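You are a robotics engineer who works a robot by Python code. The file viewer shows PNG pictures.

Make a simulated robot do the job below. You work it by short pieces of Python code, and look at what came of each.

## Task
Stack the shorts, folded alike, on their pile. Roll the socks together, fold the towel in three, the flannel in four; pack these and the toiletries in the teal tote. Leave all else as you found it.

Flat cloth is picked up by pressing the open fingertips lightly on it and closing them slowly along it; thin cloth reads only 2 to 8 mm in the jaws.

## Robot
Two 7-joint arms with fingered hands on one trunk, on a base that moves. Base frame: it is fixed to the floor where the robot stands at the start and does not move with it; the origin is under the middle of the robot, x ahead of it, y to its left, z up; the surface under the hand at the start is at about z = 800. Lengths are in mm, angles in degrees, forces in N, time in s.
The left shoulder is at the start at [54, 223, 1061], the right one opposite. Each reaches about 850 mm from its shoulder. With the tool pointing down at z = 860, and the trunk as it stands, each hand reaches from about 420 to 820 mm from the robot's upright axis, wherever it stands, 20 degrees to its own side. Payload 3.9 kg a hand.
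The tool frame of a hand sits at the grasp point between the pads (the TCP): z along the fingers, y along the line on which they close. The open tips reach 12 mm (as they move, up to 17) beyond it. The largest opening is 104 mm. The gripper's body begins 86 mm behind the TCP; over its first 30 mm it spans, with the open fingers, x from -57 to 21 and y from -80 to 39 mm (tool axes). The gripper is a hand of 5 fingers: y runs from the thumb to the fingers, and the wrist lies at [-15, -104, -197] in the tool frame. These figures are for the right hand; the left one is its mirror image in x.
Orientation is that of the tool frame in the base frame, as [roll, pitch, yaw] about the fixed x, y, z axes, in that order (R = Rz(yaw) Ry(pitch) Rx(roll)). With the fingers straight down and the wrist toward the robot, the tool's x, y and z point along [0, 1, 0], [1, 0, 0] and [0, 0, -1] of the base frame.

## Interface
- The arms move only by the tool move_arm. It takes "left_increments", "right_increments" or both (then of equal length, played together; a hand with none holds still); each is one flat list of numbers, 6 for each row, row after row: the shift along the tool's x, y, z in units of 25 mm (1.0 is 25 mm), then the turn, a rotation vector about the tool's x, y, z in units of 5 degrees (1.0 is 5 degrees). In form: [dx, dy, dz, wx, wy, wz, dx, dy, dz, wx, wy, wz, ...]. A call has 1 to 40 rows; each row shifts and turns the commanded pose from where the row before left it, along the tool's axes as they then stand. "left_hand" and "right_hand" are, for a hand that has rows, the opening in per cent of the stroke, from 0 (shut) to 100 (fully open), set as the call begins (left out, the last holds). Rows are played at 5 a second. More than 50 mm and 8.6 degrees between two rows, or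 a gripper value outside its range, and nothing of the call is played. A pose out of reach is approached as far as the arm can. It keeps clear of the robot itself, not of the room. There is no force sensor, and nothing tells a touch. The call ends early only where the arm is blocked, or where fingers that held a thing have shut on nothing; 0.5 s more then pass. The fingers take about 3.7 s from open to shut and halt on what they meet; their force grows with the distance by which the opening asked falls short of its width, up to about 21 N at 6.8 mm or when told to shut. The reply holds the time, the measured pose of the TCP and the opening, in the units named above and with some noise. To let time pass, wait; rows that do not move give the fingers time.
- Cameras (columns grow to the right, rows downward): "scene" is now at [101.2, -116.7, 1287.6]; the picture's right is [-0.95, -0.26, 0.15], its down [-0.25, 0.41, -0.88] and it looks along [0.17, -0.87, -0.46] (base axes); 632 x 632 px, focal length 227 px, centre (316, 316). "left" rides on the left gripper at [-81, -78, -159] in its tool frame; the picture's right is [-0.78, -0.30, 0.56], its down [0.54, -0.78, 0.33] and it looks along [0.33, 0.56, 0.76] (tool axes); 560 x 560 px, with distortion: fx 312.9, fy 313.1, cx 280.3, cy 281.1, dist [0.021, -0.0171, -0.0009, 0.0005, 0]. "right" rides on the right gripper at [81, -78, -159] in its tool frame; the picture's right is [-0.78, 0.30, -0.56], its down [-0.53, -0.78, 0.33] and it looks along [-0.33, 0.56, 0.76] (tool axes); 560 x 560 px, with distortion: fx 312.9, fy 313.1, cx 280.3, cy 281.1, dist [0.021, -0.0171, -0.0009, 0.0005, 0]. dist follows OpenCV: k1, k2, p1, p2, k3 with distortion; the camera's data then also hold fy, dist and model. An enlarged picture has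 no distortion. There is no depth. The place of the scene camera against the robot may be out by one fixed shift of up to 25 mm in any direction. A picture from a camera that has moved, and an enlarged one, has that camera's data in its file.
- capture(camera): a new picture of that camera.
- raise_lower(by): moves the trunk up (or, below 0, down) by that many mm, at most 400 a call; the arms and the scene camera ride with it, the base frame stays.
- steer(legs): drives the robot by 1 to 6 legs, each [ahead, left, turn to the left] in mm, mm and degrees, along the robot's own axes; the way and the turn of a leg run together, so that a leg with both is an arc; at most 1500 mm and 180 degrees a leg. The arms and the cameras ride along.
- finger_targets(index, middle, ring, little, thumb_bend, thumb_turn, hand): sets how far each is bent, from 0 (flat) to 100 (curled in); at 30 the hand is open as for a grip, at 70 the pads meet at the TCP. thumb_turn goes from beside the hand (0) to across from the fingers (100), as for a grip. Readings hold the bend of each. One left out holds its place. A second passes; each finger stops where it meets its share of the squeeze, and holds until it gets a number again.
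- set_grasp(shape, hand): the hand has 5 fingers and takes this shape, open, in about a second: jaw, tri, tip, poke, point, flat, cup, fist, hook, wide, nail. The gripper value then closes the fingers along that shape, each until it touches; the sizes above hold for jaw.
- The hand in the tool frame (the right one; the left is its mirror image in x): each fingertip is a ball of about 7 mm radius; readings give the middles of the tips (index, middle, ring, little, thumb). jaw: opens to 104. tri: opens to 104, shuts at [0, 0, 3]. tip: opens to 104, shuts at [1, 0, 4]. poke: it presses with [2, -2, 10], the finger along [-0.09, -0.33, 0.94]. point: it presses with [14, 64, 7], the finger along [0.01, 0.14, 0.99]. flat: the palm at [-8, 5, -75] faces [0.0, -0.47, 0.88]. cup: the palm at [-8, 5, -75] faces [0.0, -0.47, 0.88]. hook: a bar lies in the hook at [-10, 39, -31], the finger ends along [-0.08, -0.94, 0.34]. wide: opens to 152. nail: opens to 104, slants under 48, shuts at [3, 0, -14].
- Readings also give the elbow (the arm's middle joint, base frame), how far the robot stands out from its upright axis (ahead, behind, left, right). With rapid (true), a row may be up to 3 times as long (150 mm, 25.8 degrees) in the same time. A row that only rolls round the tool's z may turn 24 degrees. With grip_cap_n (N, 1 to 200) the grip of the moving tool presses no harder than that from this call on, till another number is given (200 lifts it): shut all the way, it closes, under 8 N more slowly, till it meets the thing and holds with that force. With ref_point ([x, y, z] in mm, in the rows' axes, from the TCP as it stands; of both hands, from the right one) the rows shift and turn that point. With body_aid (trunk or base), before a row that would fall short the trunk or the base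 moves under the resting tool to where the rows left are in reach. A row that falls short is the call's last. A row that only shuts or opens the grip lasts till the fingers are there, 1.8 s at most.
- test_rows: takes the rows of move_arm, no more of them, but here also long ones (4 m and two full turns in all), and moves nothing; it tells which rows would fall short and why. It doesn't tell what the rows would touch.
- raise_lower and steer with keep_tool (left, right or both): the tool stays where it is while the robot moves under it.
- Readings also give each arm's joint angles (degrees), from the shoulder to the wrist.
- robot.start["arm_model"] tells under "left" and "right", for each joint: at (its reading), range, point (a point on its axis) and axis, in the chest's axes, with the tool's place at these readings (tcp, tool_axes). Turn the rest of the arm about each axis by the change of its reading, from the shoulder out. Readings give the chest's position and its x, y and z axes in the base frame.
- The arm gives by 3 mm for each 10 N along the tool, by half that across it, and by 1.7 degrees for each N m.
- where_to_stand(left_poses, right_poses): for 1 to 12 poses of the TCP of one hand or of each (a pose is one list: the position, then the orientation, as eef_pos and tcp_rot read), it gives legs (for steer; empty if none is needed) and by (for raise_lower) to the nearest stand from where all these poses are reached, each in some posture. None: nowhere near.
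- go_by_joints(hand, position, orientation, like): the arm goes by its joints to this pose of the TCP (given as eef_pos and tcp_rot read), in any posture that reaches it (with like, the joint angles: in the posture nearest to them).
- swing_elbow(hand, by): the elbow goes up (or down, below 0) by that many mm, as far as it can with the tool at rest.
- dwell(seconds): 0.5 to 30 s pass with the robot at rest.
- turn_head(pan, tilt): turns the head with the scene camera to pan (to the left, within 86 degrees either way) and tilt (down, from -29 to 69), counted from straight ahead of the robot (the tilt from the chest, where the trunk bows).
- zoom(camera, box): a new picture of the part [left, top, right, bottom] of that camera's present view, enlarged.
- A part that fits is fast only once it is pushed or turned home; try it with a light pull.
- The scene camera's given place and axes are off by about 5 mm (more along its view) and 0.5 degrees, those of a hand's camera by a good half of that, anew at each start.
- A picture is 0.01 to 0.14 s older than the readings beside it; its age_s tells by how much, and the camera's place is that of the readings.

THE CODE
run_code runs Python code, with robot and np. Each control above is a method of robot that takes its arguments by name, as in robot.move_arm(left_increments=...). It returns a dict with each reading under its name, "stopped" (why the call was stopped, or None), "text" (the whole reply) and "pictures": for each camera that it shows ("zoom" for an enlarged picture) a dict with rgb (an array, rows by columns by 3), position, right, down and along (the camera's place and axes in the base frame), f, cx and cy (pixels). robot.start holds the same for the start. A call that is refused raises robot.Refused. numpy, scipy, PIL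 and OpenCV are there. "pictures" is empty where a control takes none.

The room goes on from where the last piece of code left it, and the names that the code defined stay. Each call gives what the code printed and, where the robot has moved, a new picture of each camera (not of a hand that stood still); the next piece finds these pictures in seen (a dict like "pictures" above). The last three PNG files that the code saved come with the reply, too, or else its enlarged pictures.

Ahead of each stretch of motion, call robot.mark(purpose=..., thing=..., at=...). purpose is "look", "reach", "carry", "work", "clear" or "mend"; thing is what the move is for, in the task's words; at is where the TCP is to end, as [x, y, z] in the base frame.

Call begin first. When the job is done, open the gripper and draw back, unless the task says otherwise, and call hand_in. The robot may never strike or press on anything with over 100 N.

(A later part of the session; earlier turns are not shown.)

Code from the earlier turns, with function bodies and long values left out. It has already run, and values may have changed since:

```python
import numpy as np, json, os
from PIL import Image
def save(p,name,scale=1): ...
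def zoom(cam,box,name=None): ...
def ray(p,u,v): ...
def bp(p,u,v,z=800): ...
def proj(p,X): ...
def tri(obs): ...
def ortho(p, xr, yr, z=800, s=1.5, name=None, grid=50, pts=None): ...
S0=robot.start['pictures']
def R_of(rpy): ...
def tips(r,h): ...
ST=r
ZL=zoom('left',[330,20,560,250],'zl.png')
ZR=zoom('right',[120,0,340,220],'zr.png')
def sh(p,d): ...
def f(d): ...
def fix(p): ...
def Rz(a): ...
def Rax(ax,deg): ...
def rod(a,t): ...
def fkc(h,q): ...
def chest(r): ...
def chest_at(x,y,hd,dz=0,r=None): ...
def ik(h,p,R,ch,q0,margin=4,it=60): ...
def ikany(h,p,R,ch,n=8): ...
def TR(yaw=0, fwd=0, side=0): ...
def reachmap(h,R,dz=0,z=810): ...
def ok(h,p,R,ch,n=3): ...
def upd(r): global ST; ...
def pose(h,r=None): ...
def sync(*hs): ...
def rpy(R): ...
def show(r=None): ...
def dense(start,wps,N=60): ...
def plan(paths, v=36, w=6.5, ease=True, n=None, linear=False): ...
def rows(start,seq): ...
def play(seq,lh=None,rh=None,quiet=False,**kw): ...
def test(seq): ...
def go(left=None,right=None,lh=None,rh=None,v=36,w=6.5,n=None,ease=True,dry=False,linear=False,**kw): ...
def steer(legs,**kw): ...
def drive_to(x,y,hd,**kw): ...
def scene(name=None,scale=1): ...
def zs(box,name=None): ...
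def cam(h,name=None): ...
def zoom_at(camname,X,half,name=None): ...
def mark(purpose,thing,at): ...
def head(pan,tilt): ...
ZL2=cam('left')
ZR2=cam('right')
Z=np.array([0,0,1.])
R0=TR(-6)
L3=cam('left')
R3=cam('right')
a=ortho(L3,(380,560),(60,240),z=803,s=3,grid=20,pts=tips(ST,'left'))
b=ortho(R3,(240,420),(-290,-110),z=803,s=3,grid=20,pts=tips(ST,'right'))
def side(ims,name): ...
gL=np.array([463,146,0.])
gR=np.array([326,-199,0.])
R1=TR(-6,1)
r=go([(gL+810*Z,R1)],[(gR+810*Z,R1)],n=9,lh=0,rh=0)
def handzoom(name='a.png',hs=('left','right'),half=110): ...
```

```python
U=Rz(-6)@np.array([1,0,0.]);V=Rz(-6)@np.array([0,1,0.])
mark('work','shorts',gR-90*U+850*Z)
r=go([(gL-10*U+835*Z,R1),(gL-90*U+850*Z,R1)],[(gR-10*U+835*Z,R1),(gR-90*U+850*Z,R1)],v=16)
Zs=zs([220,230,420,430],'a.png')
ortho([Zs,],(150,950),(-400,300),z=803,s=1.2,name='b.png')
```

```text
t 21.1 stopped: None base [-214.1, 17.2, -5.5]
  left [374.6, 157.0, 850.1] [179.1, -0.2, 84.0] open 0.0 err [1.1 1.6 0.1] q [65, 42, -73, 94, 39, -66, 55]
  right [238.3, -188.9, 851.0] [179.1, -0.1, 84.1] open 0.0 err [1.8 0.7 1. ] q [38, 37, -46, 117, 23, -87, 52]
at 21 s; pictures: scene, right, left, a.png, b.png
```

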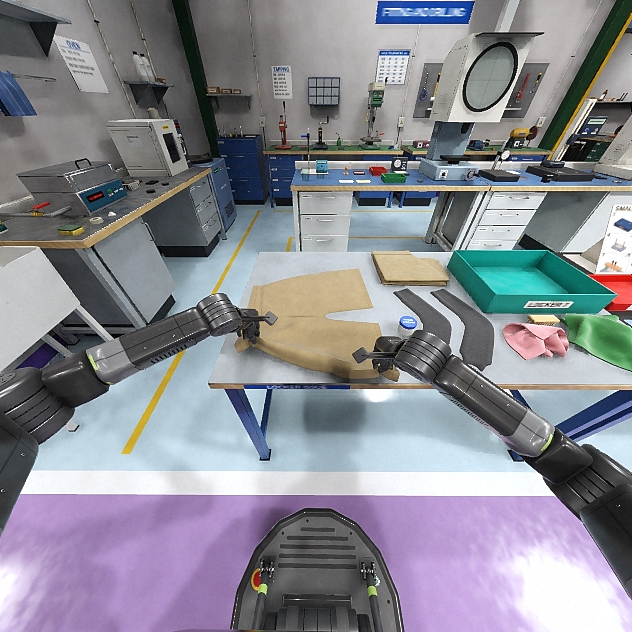

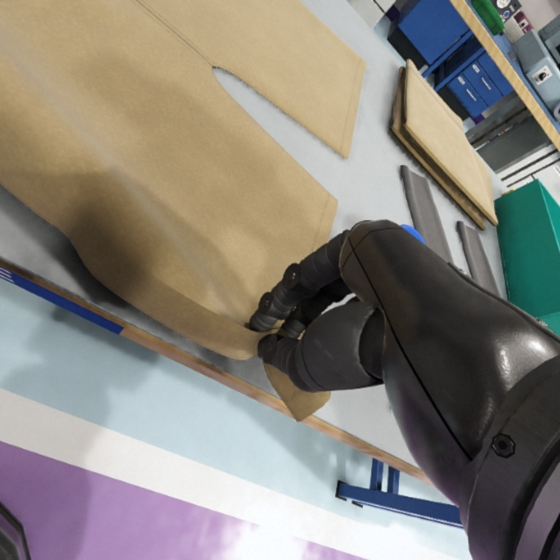

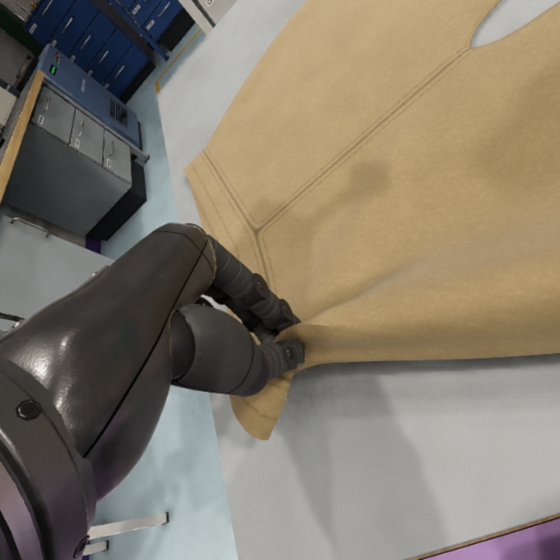

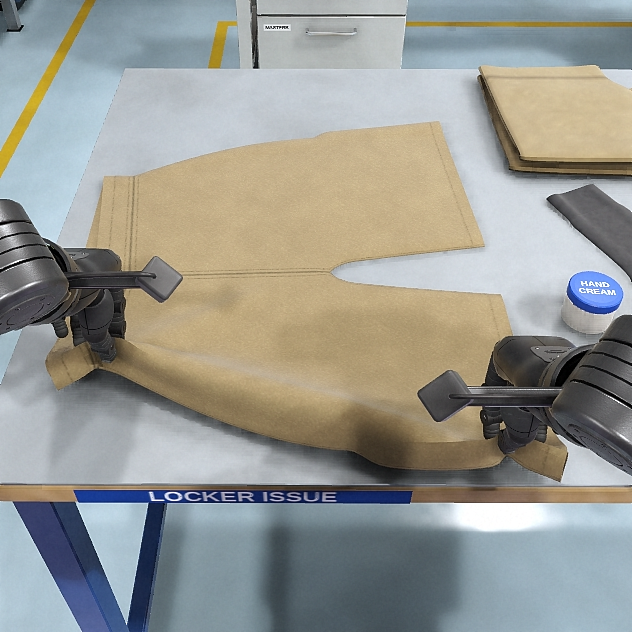

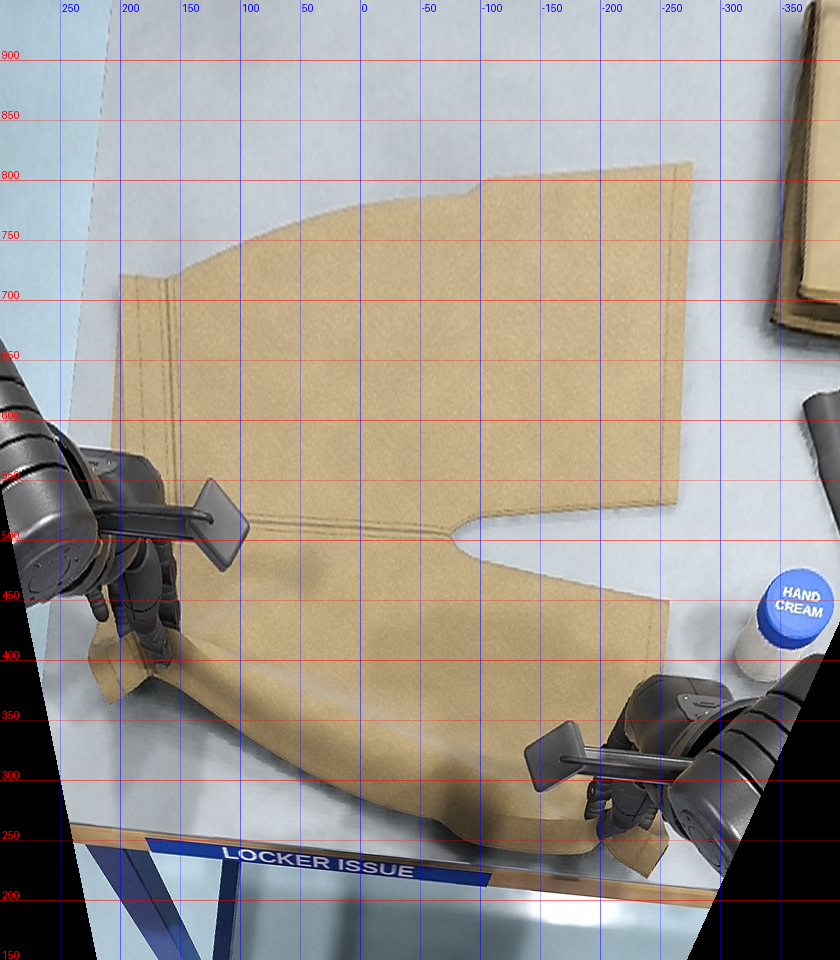

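```python
def set_ch():
    global CHrel
    c,Rc=chest(ST);bx,by,bh=ST['robot x, y, heading'];CHrel=(Rz(-bh)@(c-[bx,by,0]),Rz(-bh)@Rc)
def chest_at(x,y,hd,dz=0):
    return Rz(hd)@CHrel[0]+[x,y,dz],Rz(hd)@CHrel[1]
set_ch()
def ok(h,p,R,ch):
    for q0 in (ST[h+'_joint angles'],[90,2,-61,88,47,-110,68],[37,113,-36,125,88,-46,28]):
        if ik(h,p,R,ch,q0)[1]<1: return True
    return False
near=np.array([535,-42,812]);far=np.array([755,-55,812])
for hd in (0,10,20):
    for bx,by in ((110,-100),(110,-150),(105,-200),(100,-250),(100,-300)):
        ch=chest_at(bx,by,hd,0)
        a=[t for t in (0,-15,-30,-45) if ok('left',[675,141,840],TR(-3,t),ch) and ok('right',[760,-221,840],TR(-3,t),ch)]
        L=[y for y in (45,60,75,87) if ok('left',near,TR(y),ch)]
        Rr=[y for y in (45,60,75,87) if ok('right',far,TR(y),ch)]
        print(hd,bx,by,a,L,Rr)
```

```text
0 110 -100 [0, -15] [45, 60, 75, 87] [45, 60]
0 110 -150 [0, -15] [45, 60, 75, 87] [45]
0 105 -200 [0, -15] [45, 60, 75, 87] []
0 100 -250 [0] [45, 60, 75, 87] []
0 100 -300 [0] [45, 60, 75, 87] []
10 110 -100 [0, -15, -30] [45, 60, 75, 87] [45, 60, 75]
10 110 -150 [0, -15, -30] [45, 60, 75, 87] [45, 60, 75]
10 105 -200 [0, -15] [45, 60, 75, 87] [45, 60]
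10 100 -250 [0, -15] [45, 60, 75, 87] []
10 100 -300 [0, -15] [45, 60, 75, 87] []
20 110 -100 [0, -15] [45, 60, 75, 87] [45, 60, 75, 87]
20 110 -150 [0, -15] [45, 60, 75, 87] [45, 60, 75, 87]
20 105 -200 [0, -15] [45, 60, 75, 87] [45, 60, 75]
20 100 -250 [0, -15] [45, 60, 75, 87] [45, 60]
20 100 -300 [0] [45, 60, 75, 87] []
at 21 s; pictures: none, as the robot has not moved
```

```python
Rm=TR(-4,-5)
mark('work','shorts',[480,-206,1025])
r=go([([425,154,892],R1),([505,150,922],Rm)],[([335,-197,955],R1),([480,-206,1022],Rm)],v=24)
r=drive_to(108,-105,11,keep_tool='both')
head(-15,50)
Zs=scene('a.png',2)
```

```text
t 25.7 stopped: None base [-214.1, 17.2, -5.5]
  left [505.6, 151.6, 922.0] [-175.1, 0.3, 86.2] open 0.0 err [0.6 1.6 0. ] q [81, 21, -69, 48, 56, -66, 28]
  right [480.8, -204.5, 1022.4] [-175.2, -0.1, 86.1] open 0.0 err [0.8 1.5 0.4] q [85, 8, -43, 39, 37, -79, 17]
t 33.6 stopped: None base [101.0, -103.7, 10.7]
  left [501.5, 153.4, 922.7] [-175.1, 0.3, 86.1] open 0.0 err [0. 0. 0.] q [70, 54, -70, 122, 54, -77, 52]
  right [477.6, -203.1, 1023.0] [-175.2, 0.0, 86.2] open 0.0 err [0. 0. 0.] q [81, 46, -62, 140, 66, -116, 96]
at 35 s; pictures: scene, right, left, a.png
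```

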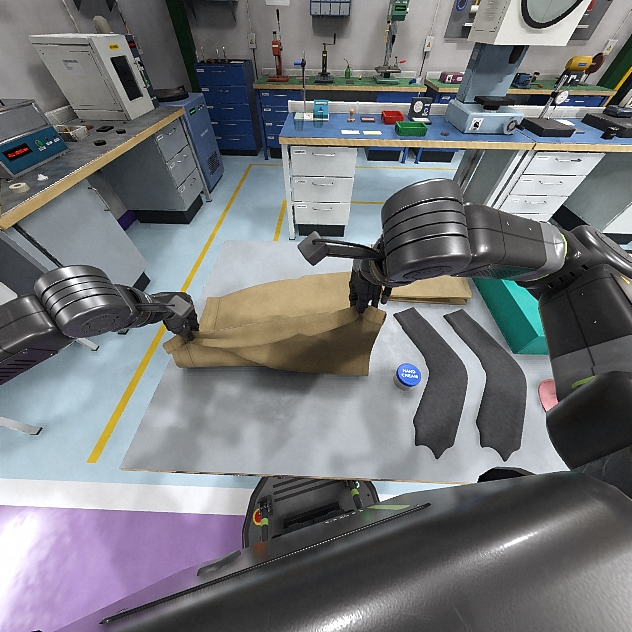

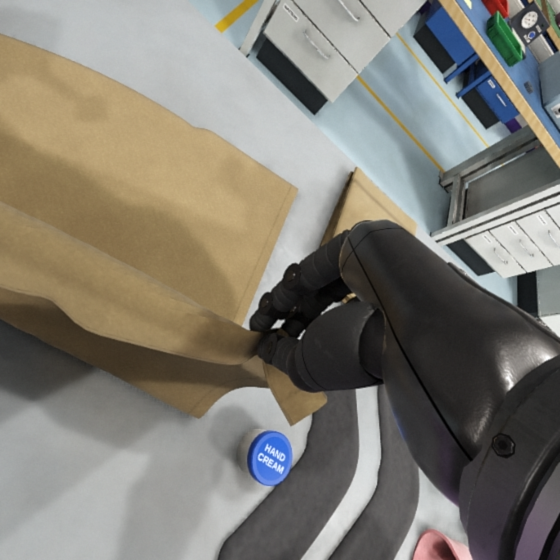

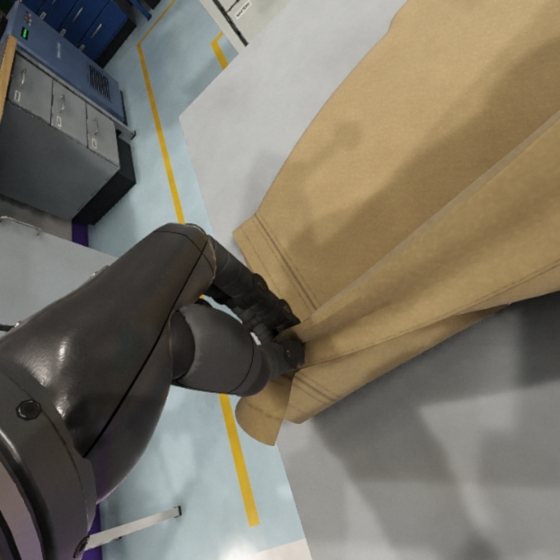

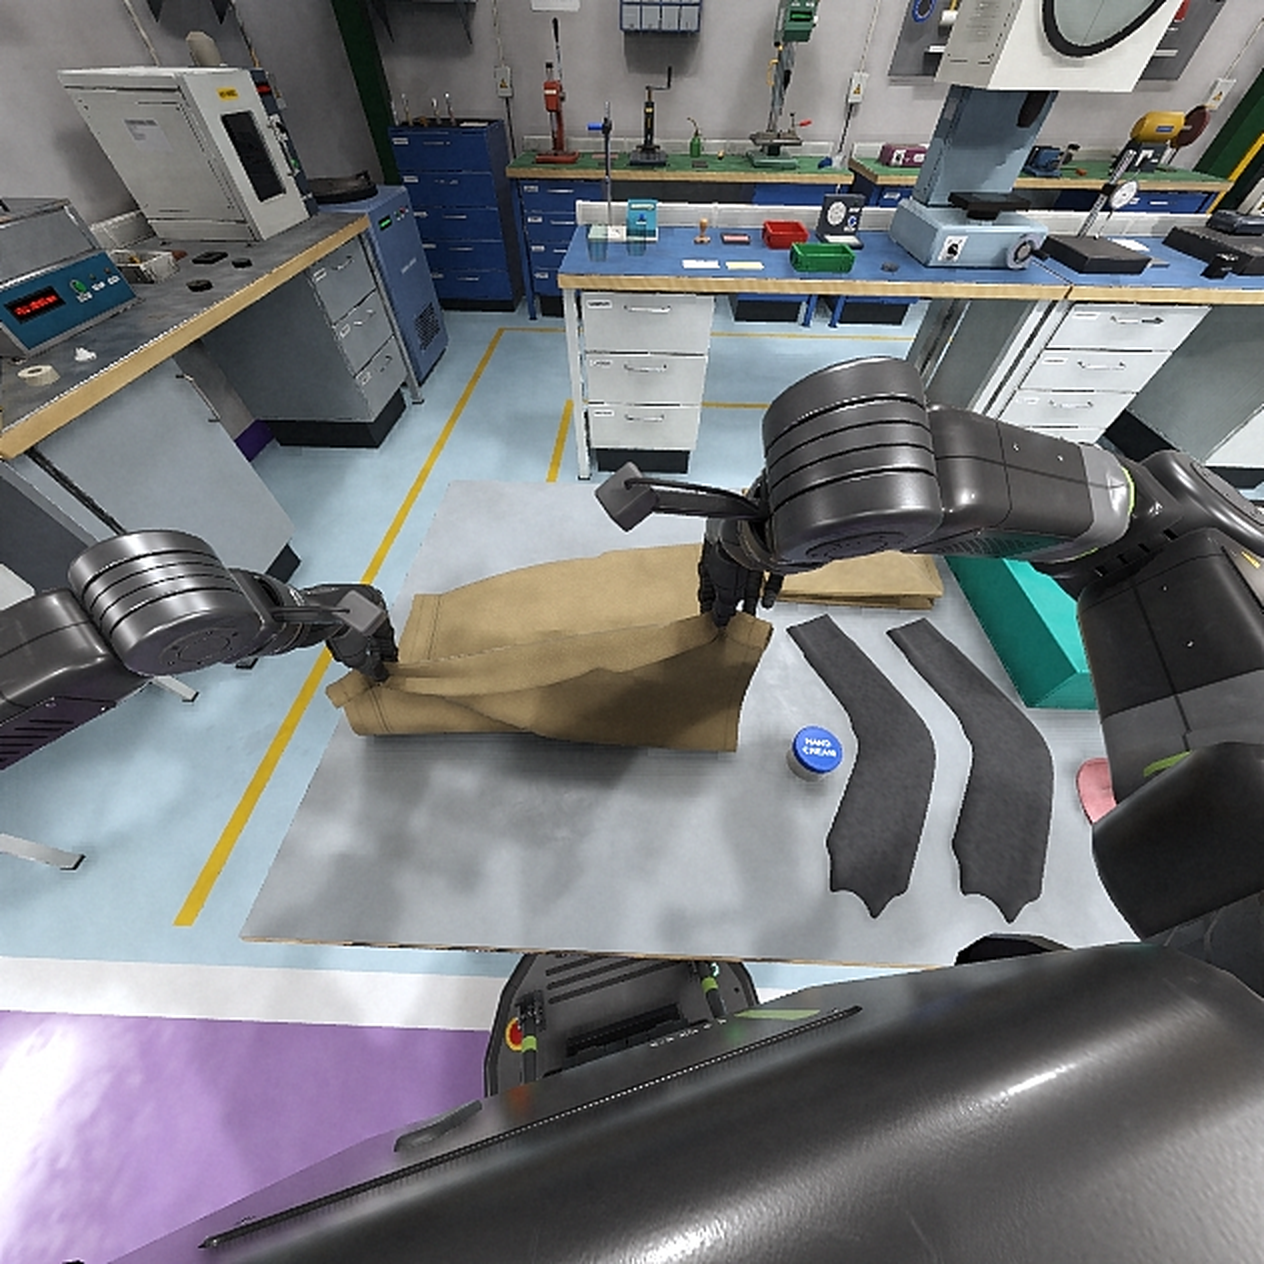

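```python
L4=cam('left');R4=cam('right')
print('waist far',bp(L4,233,235,803).round(),bp(Zs,207,298,803).round(),'band far',bp(L4,256,216,803).round())
print('hem far',bp(R4,297,190,803).round(),'kink',bp(R4,206,128,803).round())
print('inner near corner',bp(R4,200,417,803).round(),bp(Zs,368,376,803).round())
pl=[([590,146,895],TR(-4,-15)),([655,142,850],TR(-4,-25))]
pr=[([630,-213,975],TR(-4,-15)),([738,-220,855],TR(-4,-25))]
t=go(pl,pr,dry=True)
```

```text
waist far [713. 211. 803.] [721. 205. 803.] band far [711. 170. 803.]
hem far [ 817. -267.  803.] kink [805. -92. 803.]
inner near corner [ 429. -254.  803.] [ 432. -251.  803.]
TEST 11 every row is in reach
left fingertips at the last pose, as now bent (base frame): [[659.0, 136.0, 843.0], [659.0, 152.0, 844.0], [658.0, 170.0, 850.0], [666.0, 185.0, 860.0], [645.0, 142.0, 850.0]]
right fingertips at the last pose, as now bent (base frame): [[743.0, -210.0, 849.0], [743.0, -231.0, 847.0], [737.0, -247.0, 855.0], [743.0, -263.0, 865.0], [733.0, -220.0, 854.0]]
at 35 s; pictures: scene
```

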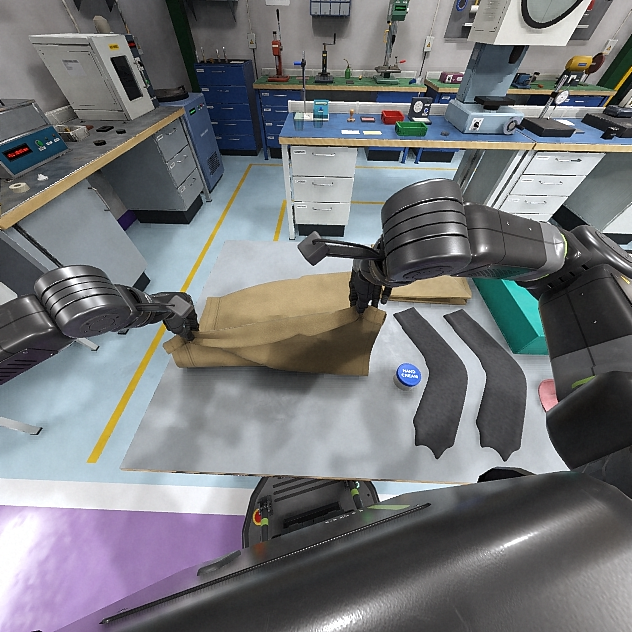

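```python
pl=[([585,149,895],TR(-3,-15)),([642,146,845],TR(-3,-28))]
pr=[([630,-209,972],TR(-3,-15)),([733,-214,848],TR(-3,-28))]
mark('work','shorts',pr[-1][0])
r=go(pl,pr,v=22)
Zs=zs([140,220,440,420],'a.png')
ortho([Zs,],(400,900),(-350,300),z=806,s=1.6,name='b.png')
```

```text
t 39.7 stopped: None base [100.9, -103.7, 10.7]
  left [643.1, 146.1, 844.9] [-152.0, -0.3, 87.0] open 0.0 err [ 1.1  0.1 -0.1] q [75, 20, -74, 59, 67, -81, 22]
  right [734.1, -213.4, 847.8] [-152.0, -0.1, 86.9] open 0.0 err [ 1.1  0.6 -0.2] q [76, 27, -73, 54, 67, -81, 40]
at 40 s; pictures: scene, right, left, a.png, b.png
```

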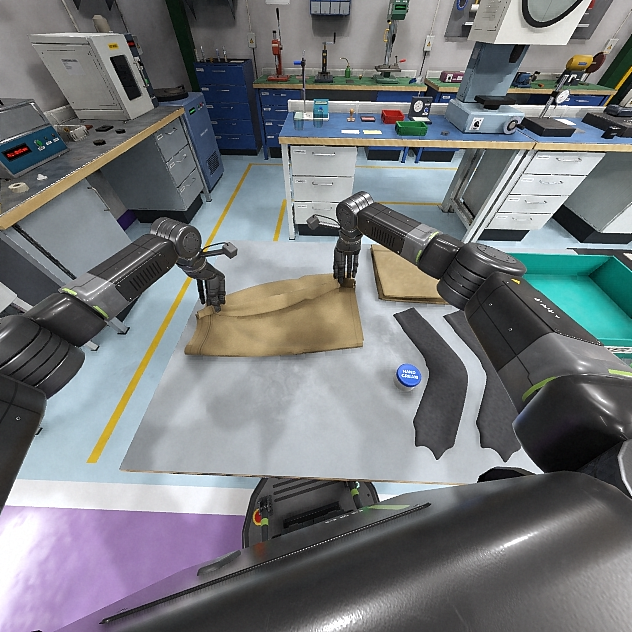

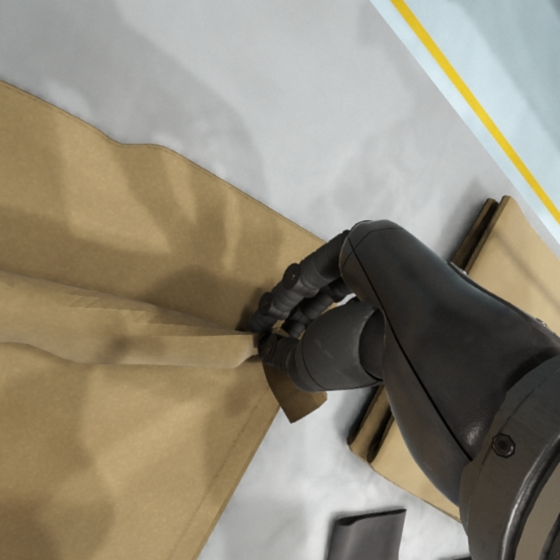

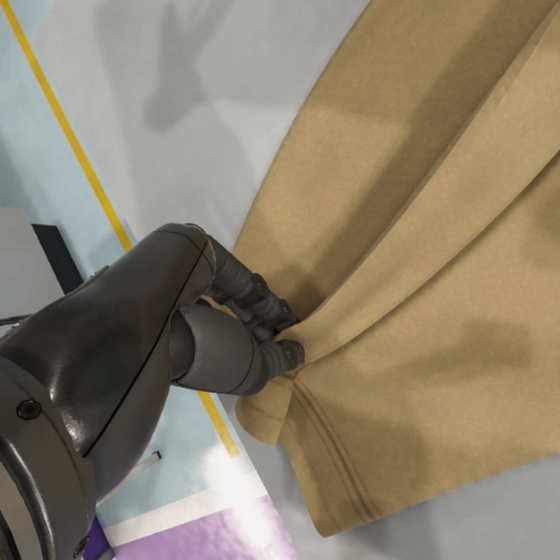

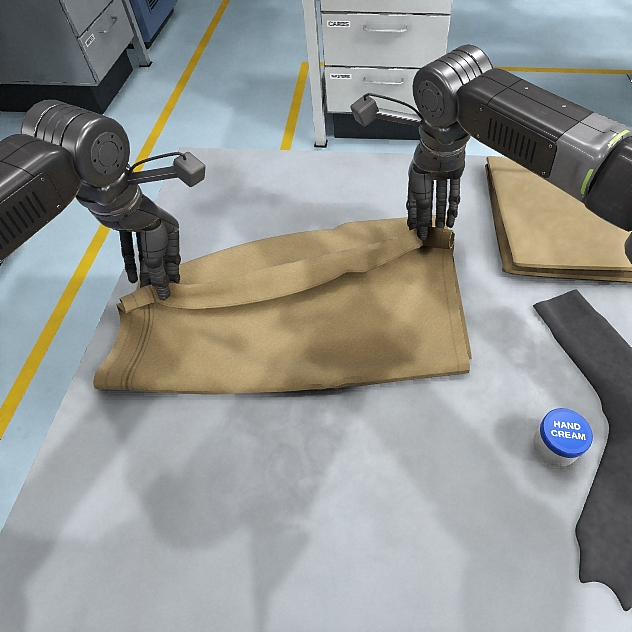

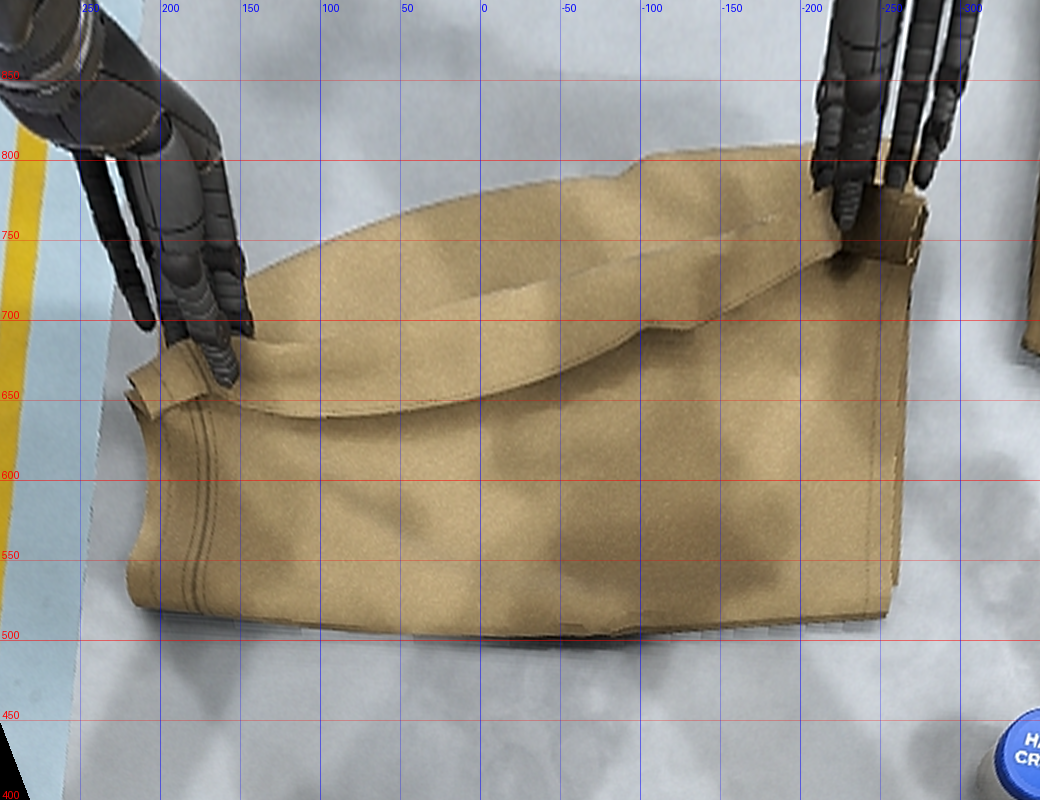

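```python
r=go([([649,146,845],TR(-3,-30))],[([751,-217,848],TR(-3,-26))],v=10)
mark('clear','shorts',[775,-218,870])
r=go([([652,146,848],TR(-3,-28)),([672,145,868],TR(-3,-15))],[([754,-217,851],TR(-3,-24)),([775,-218,870],TR(-3,-12))],lh=75,rh=75,n=13)
Zs=zs([140,220,440,420],'a.png')
ortho([Zs,],(400,900),(-350,300),z=806,s=1.6,name='b.png')
```

```text
t 40.7 stopped: None base [100.9, -103.7, 10.7]
  left [650.0, 145.9, 845.3] [-150.1, -0.1, 87.2] open 0.0 err [ 1.  -0.1  0.3] q [76, 17, -74, 52, 68, -82, 19]
  right [751.8, -215.6, 848.0] [-153.6, -0.3, 87.1] open 0.0 err [0.8 1.4 0. ] q [76, 25, -73, 49, 66, -79, 37]
t 43.9 stopped: None base [100.9, -103.7, 10.7]
  left [672.4, 145.0, 868.5] [-164.9, -0.2, 87.0] open 80.1 err [0.4 0.  0.5] q [76, 25, -74, 68, 62, -72, 28]
  right [776.0, -217.6, 869.6] [-167.7, 0.2, 87.0] open 77.3 err [ 1.   0.4 -0.4] q [77, 31, -76, 63, 57, -72, 47]
at 44 s; pictures: scene, right, left, a.png, b.png
```

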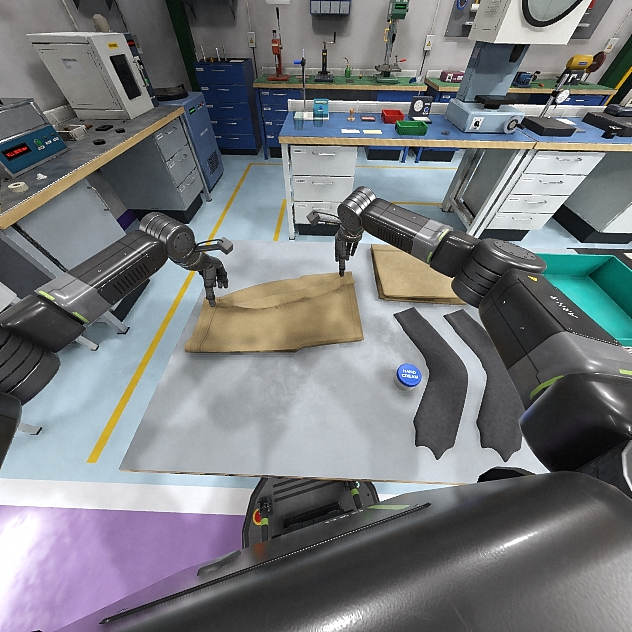

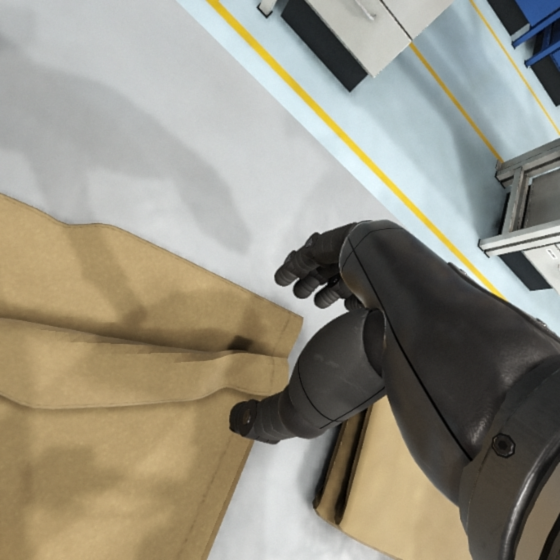

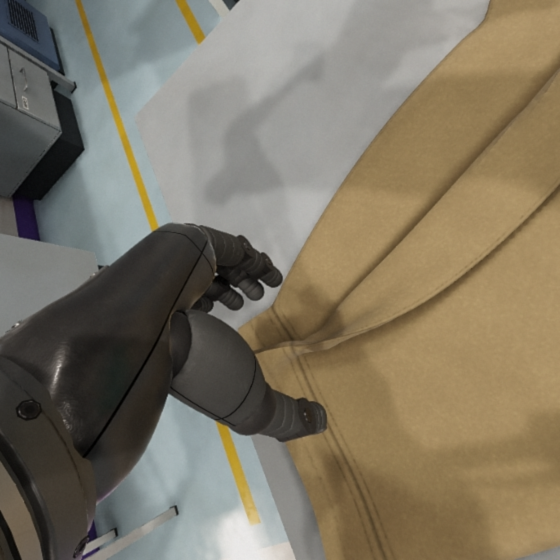

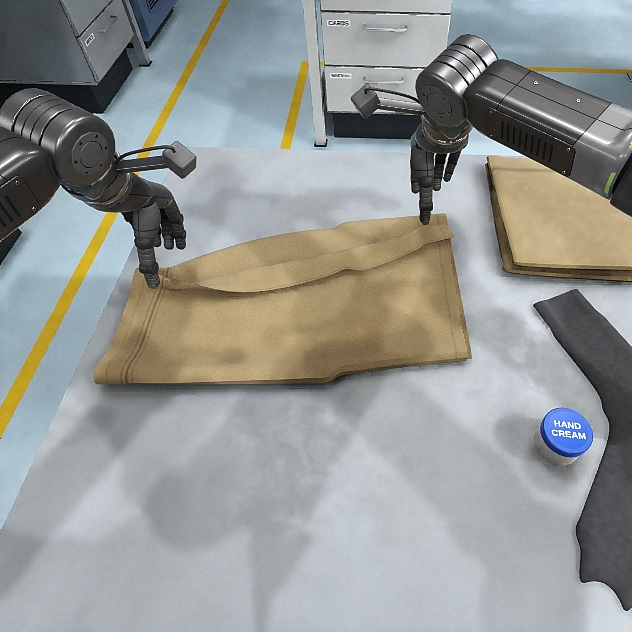

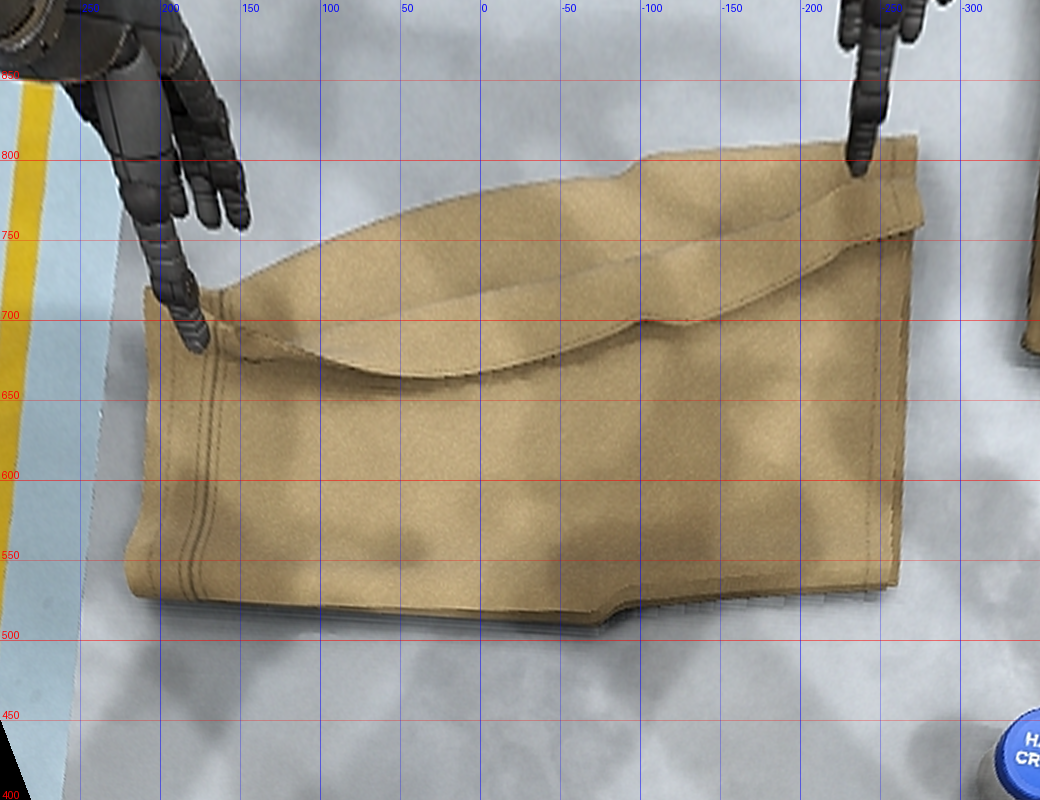

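```python
def by_tip(h,i,X,R): return (np.array(X,float)-R@np.array(ST[h+'_fingertips'][i]),R)
Rs_=TR(-3,10)
pl=[by_tip('left',4,X,Rs_) for X in ([622,92,842],[634,85,818],[670,84,819],[705,83,835],[730,82,865])]
pr=[by_tip('right',4,X,Rs_) for X in ([675,-172,848],[680,-165,817.5],[725,-167,818],[765,-168,830],[790,-169,865])]
mark('mend','shorts',pr[-1][0])
r=go(pl,pr,v=16)
Zs=zs([140,220,440,420],'a.png')
ortho([Zs,],(400,900),(-350,300),z=806,s=1.6,name='b.png')
```

```text
t 47.8 stopped: None base [100.9, -103.7, 10.7]
  left [776.1, 79.1, 876.8] [170.0, 0.0, 87.0] open 80.1 err [ 0.7 -0.   0.3] q [73, 15, -74, 60, 41, -49, 39]
  right [837.1, -170.5, 875.9] [169.9, 0.2, 87.0] open 77.7 err [1.3 0.4 0.2] q [76, 26, -80, 63, 34, -59, 64]
at 48 s; pictures: scene, right, left, a.png, b.png
```

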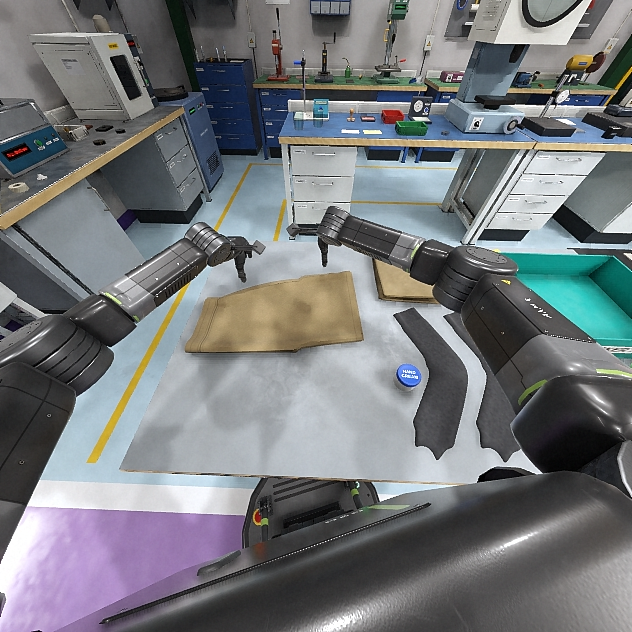

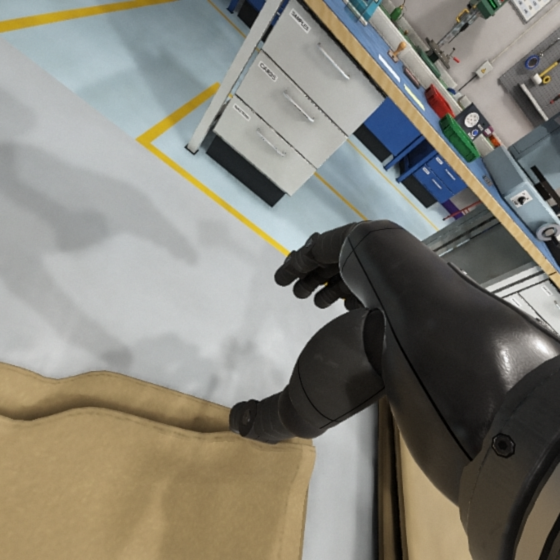

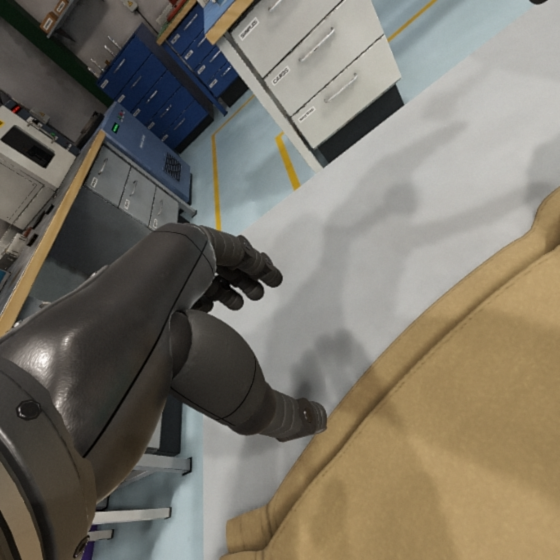

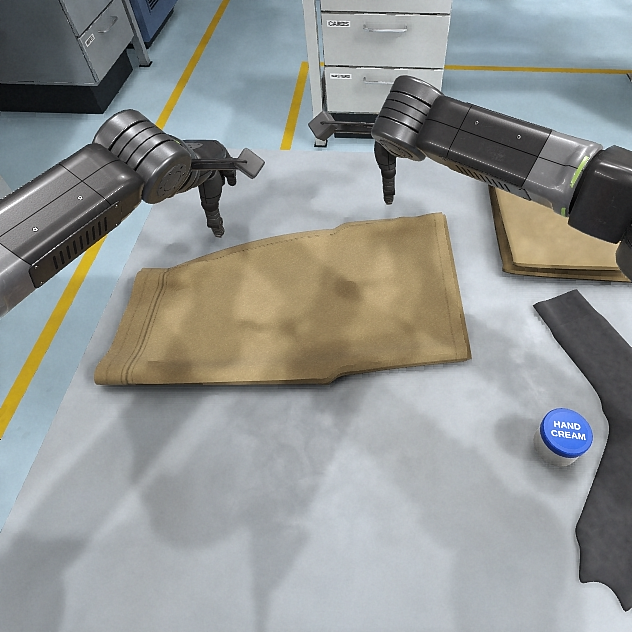

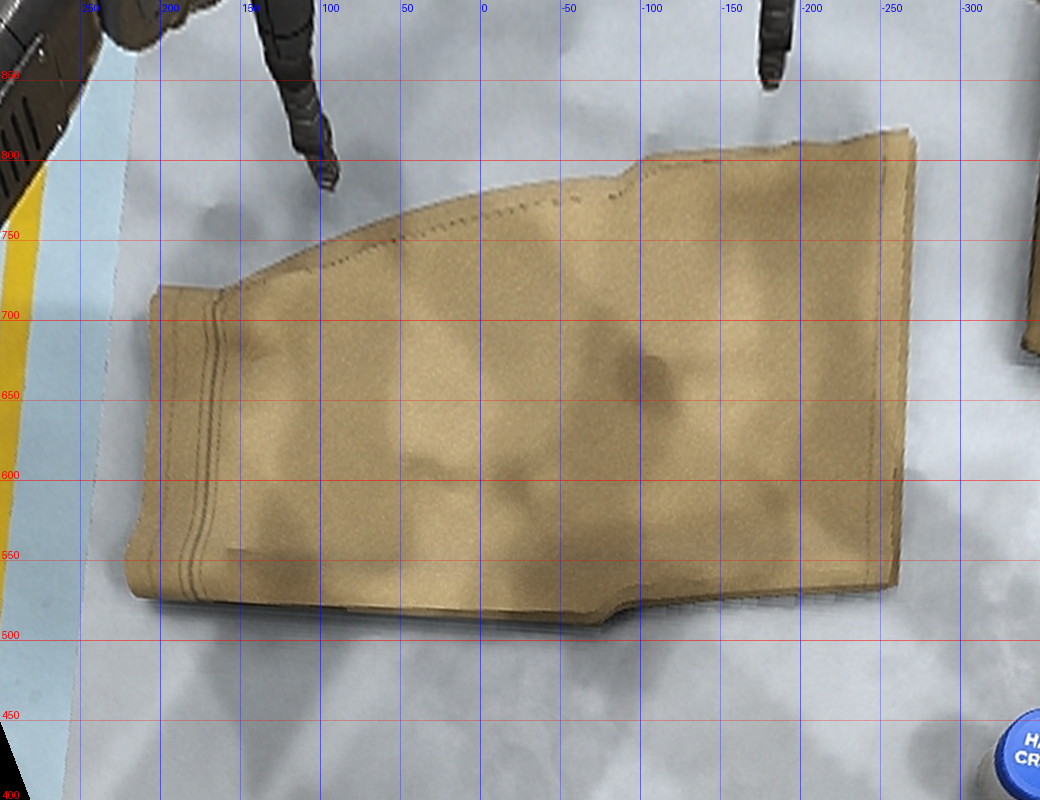

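```python
R5=cam('right');L5=cam('left')
side([ortho(R5,(680,840),(-140,20),z=806,s=3,grid=20),ortho(Zs,(680,840),(-140,20),z=806,s=3,grid=20)],'a.png')
RL=TR(66,1);RR=TR(62,1)
gL=np.array([545,-47,0.]);gR=np.array([751,-55,0.])
pl=[([630,50,885],TR(25,5)),(gL+[0,5,865],TR(58,2)),(gL+838*Z,RL)]
pr=[([800,-150,885],TR(20,6)),(gR+[3,-10,865],TR(54,2)),(gR+838*Z,RR)]
t=go(pl,pr,dry=True)
```

```text
TEST 13 every row is in reach
left fingertips at the last pose, as now bent (base frame): [[570.0, -6.0, 834.0], [554.0, 0.0, 834.0], [539.0, 7.0, 837.0], [526.0, 14.0, 852.0], [527.0, -90.0, 834.0]]
right fingertips at the last pose, as now bent (base frame): [[768.0, -11.0, 835.0], [783.0, -19.0, 835.0], [799.0, -26.0, 839.0], [812.0, -32.0, 854.0], [730.0, -96.0, 834.0]]
at 48 s; pictures: scene, a.png
```

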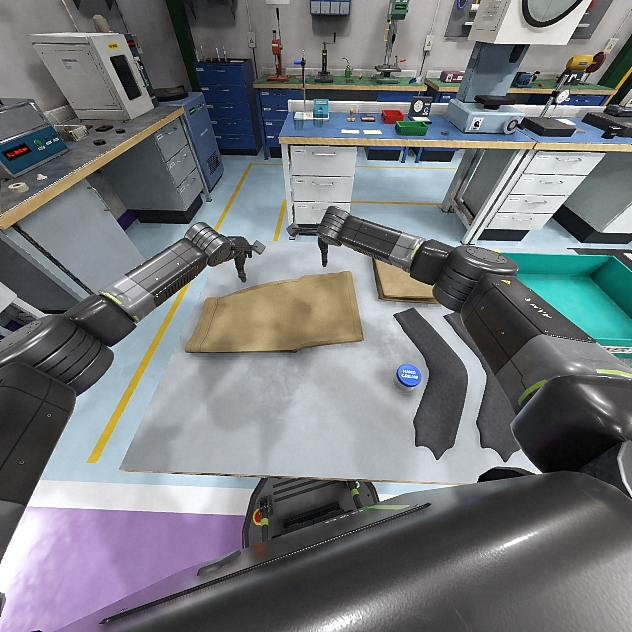

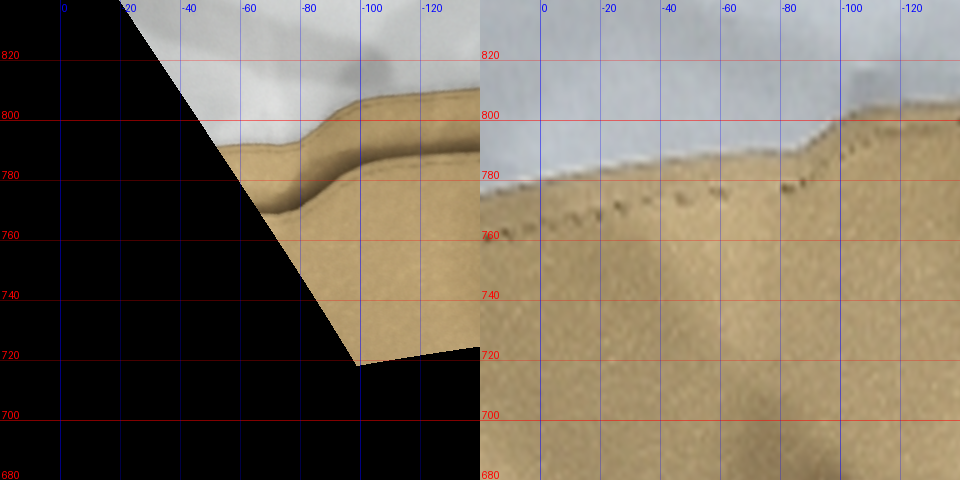

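```python
gR=np.array([745,-54,0.])
pl=[([630,50,885],TR(25,5)),(gL+[0,5,865],TR(58,2)),(gL+836*Z,RL),(gL+815*Z,RL)]
pr=[([800,-150,885],TR(20,6)),(gR+[3,-10,865],TR(54,2)),(gR+836*Z,RR),(gR+815*Z,RR)]
mark('reach','shorts',gR+813*Z)
r=go(pl,pr,lh=60,rh=60,v=26)
print(tips(r,'left').round(1),tips(r,'right').round(1))
handzoom()
```

```text
t 51.2 stopped: None base [101.0, -103.7, 10.7]
  left [546.0, -47.1, 815.9] [179.0, 0.0, 155.9] open 63.0 err [ 1.  -0.1  0.9] q [72, -2, -94, 82, 45, -113, 137]
  right [745.4, -53.4, 815.9] [179.1, 0.0, 152.1] open 61.2 err [0.4 0.6 0.9] q [72, 18, -77, 52, 86, -47, -26]
[[ 5.669e+02 -1.450e+01  8.129e+02]
 [ 5.515e+02 -7.600e+00  8.130e+02]
 [ 5.362e+02  2.000e-01  8.157e+02]
 [ 5.242e+02  7.100e+00  8.287e+02]
 [ 5.301e+02 -8.310e+01  8.117e+02]] [[757.6 -17.  812.4]
 [773.4 -26.  812.6]
 [787.6 -32.  816.3]
 [802.  -37.5 828.8]
 [727.2 -88.4 812.7]]
at 51 s; pictures: scene, right, left, a.png
```

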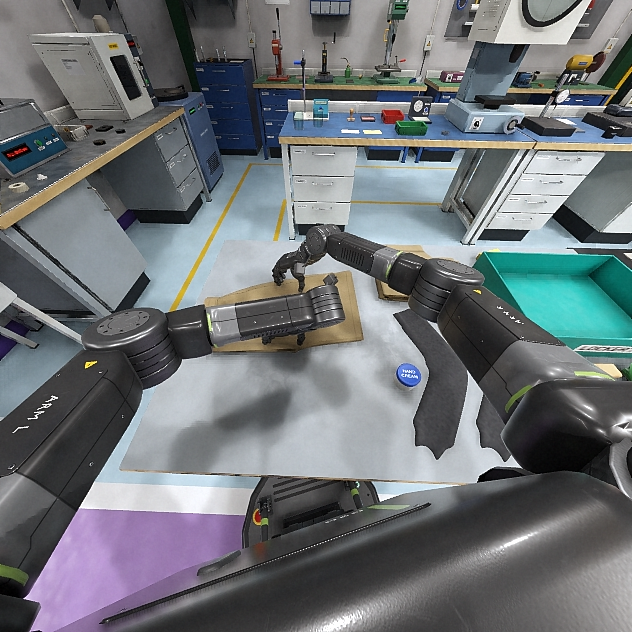

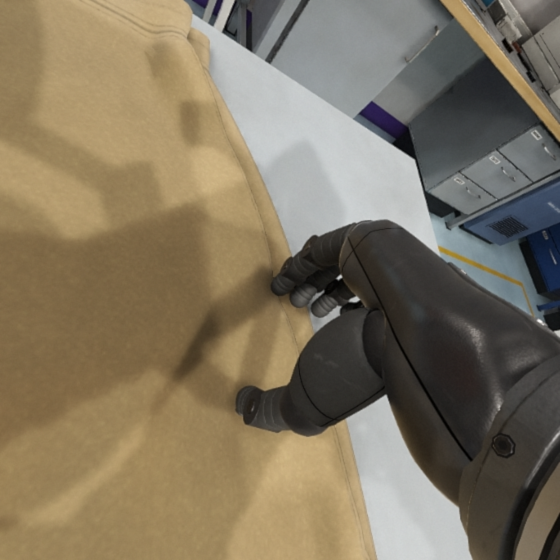

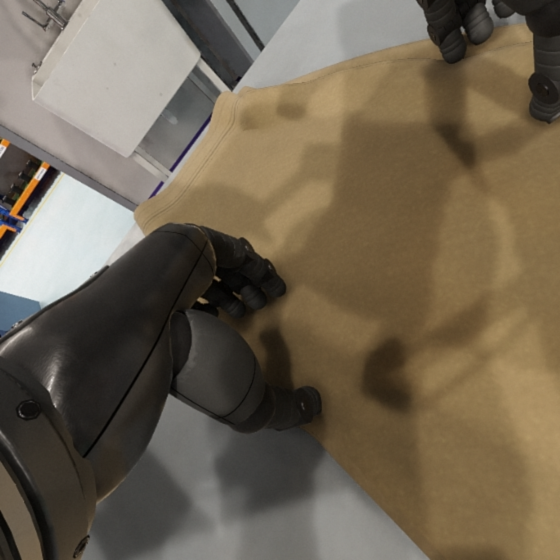

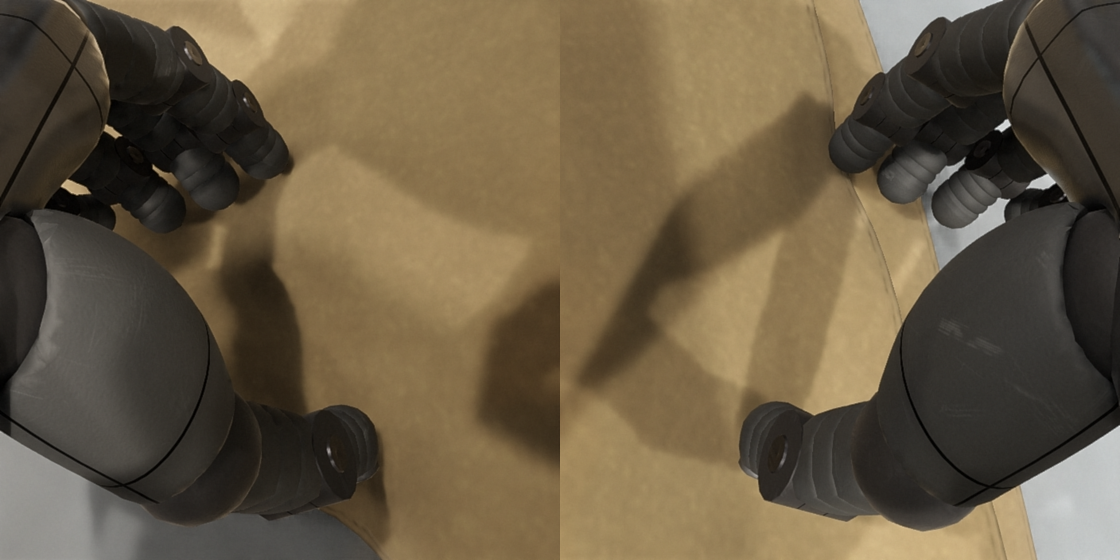

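```python
gR=np.array([742,-54,0.]);RR=TR(62,0.5,3);RL=TR(66,0)
r=go([(gL+810.5*Z,RL)],[(gR+810*Z,RR)],v=5)
print(tips(r,'left')[:,2].round(1),tips(r,'right')[:,2].round(1))
r=go([(gL+811*Z,RL)],[(gR+810.5*Z,RR)],n=12,lh=0,rh=0)
for h in ('left','right'): print(r[h+'_fingertips'],r[h+'_bend'])
handzoom()
```

```text
t 52.3 stopped: None base [101.0, -103.7, 10.7]
  left [546.5, -46.9, 814.6] [179.5, -0.1, 156.1] open 60.5 err [1.5 0.1 4.1] q [72, -2, -94, 81, 46, -112, 136]
  right [743.9, -53.0, 815.1] [179.6, -3.1, 152.1] open 64.0 err [1.9 1.  5.1] q [72, 17, -75, 48, 90, -50, -30]
[812.4 811.4 814.1 827.1 812.5] [811.6 810.8 813.7 825.4 811.6]
t 57.9 stopped: None base [100.9, -103.7, 10.7]
  left [547.9, -46.6, 815.7] [179.6, 0.1, 156.1] open 3.1 err [2.9 0.4 4.7] q [72, -2, -94, 81, 45, -112, 136]
  right [742.3, -53.2, 814.9] [179.5, -3.3, 152.1] open 0.0 err [0.3 0.8 4.4] q [71, 17, -75, 48, 90, -50, -29]
[[-6.4, 10.0, 3.5], [12.4, 6.5, 4.1], [28.4, 1.8, -0.1], [42.4, 3.8, -11.8], [-1.1, -10.4, 1.6]] [68.0, 70.0, 71.0, 71.0, 67.0, 100.0]
[[5.8, -1.2, 2.8], [-11.5, -2.5, 3.4], [-27.8, 0.0, 0.2], [-42.6, 1.9, -13.3], [0.3, -19.8, 2.7]] [71.0, 72.0, 72.0, 72.0, 62.0, 100.0]
at 58 s; pictures: scene, right, left, a.png
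```

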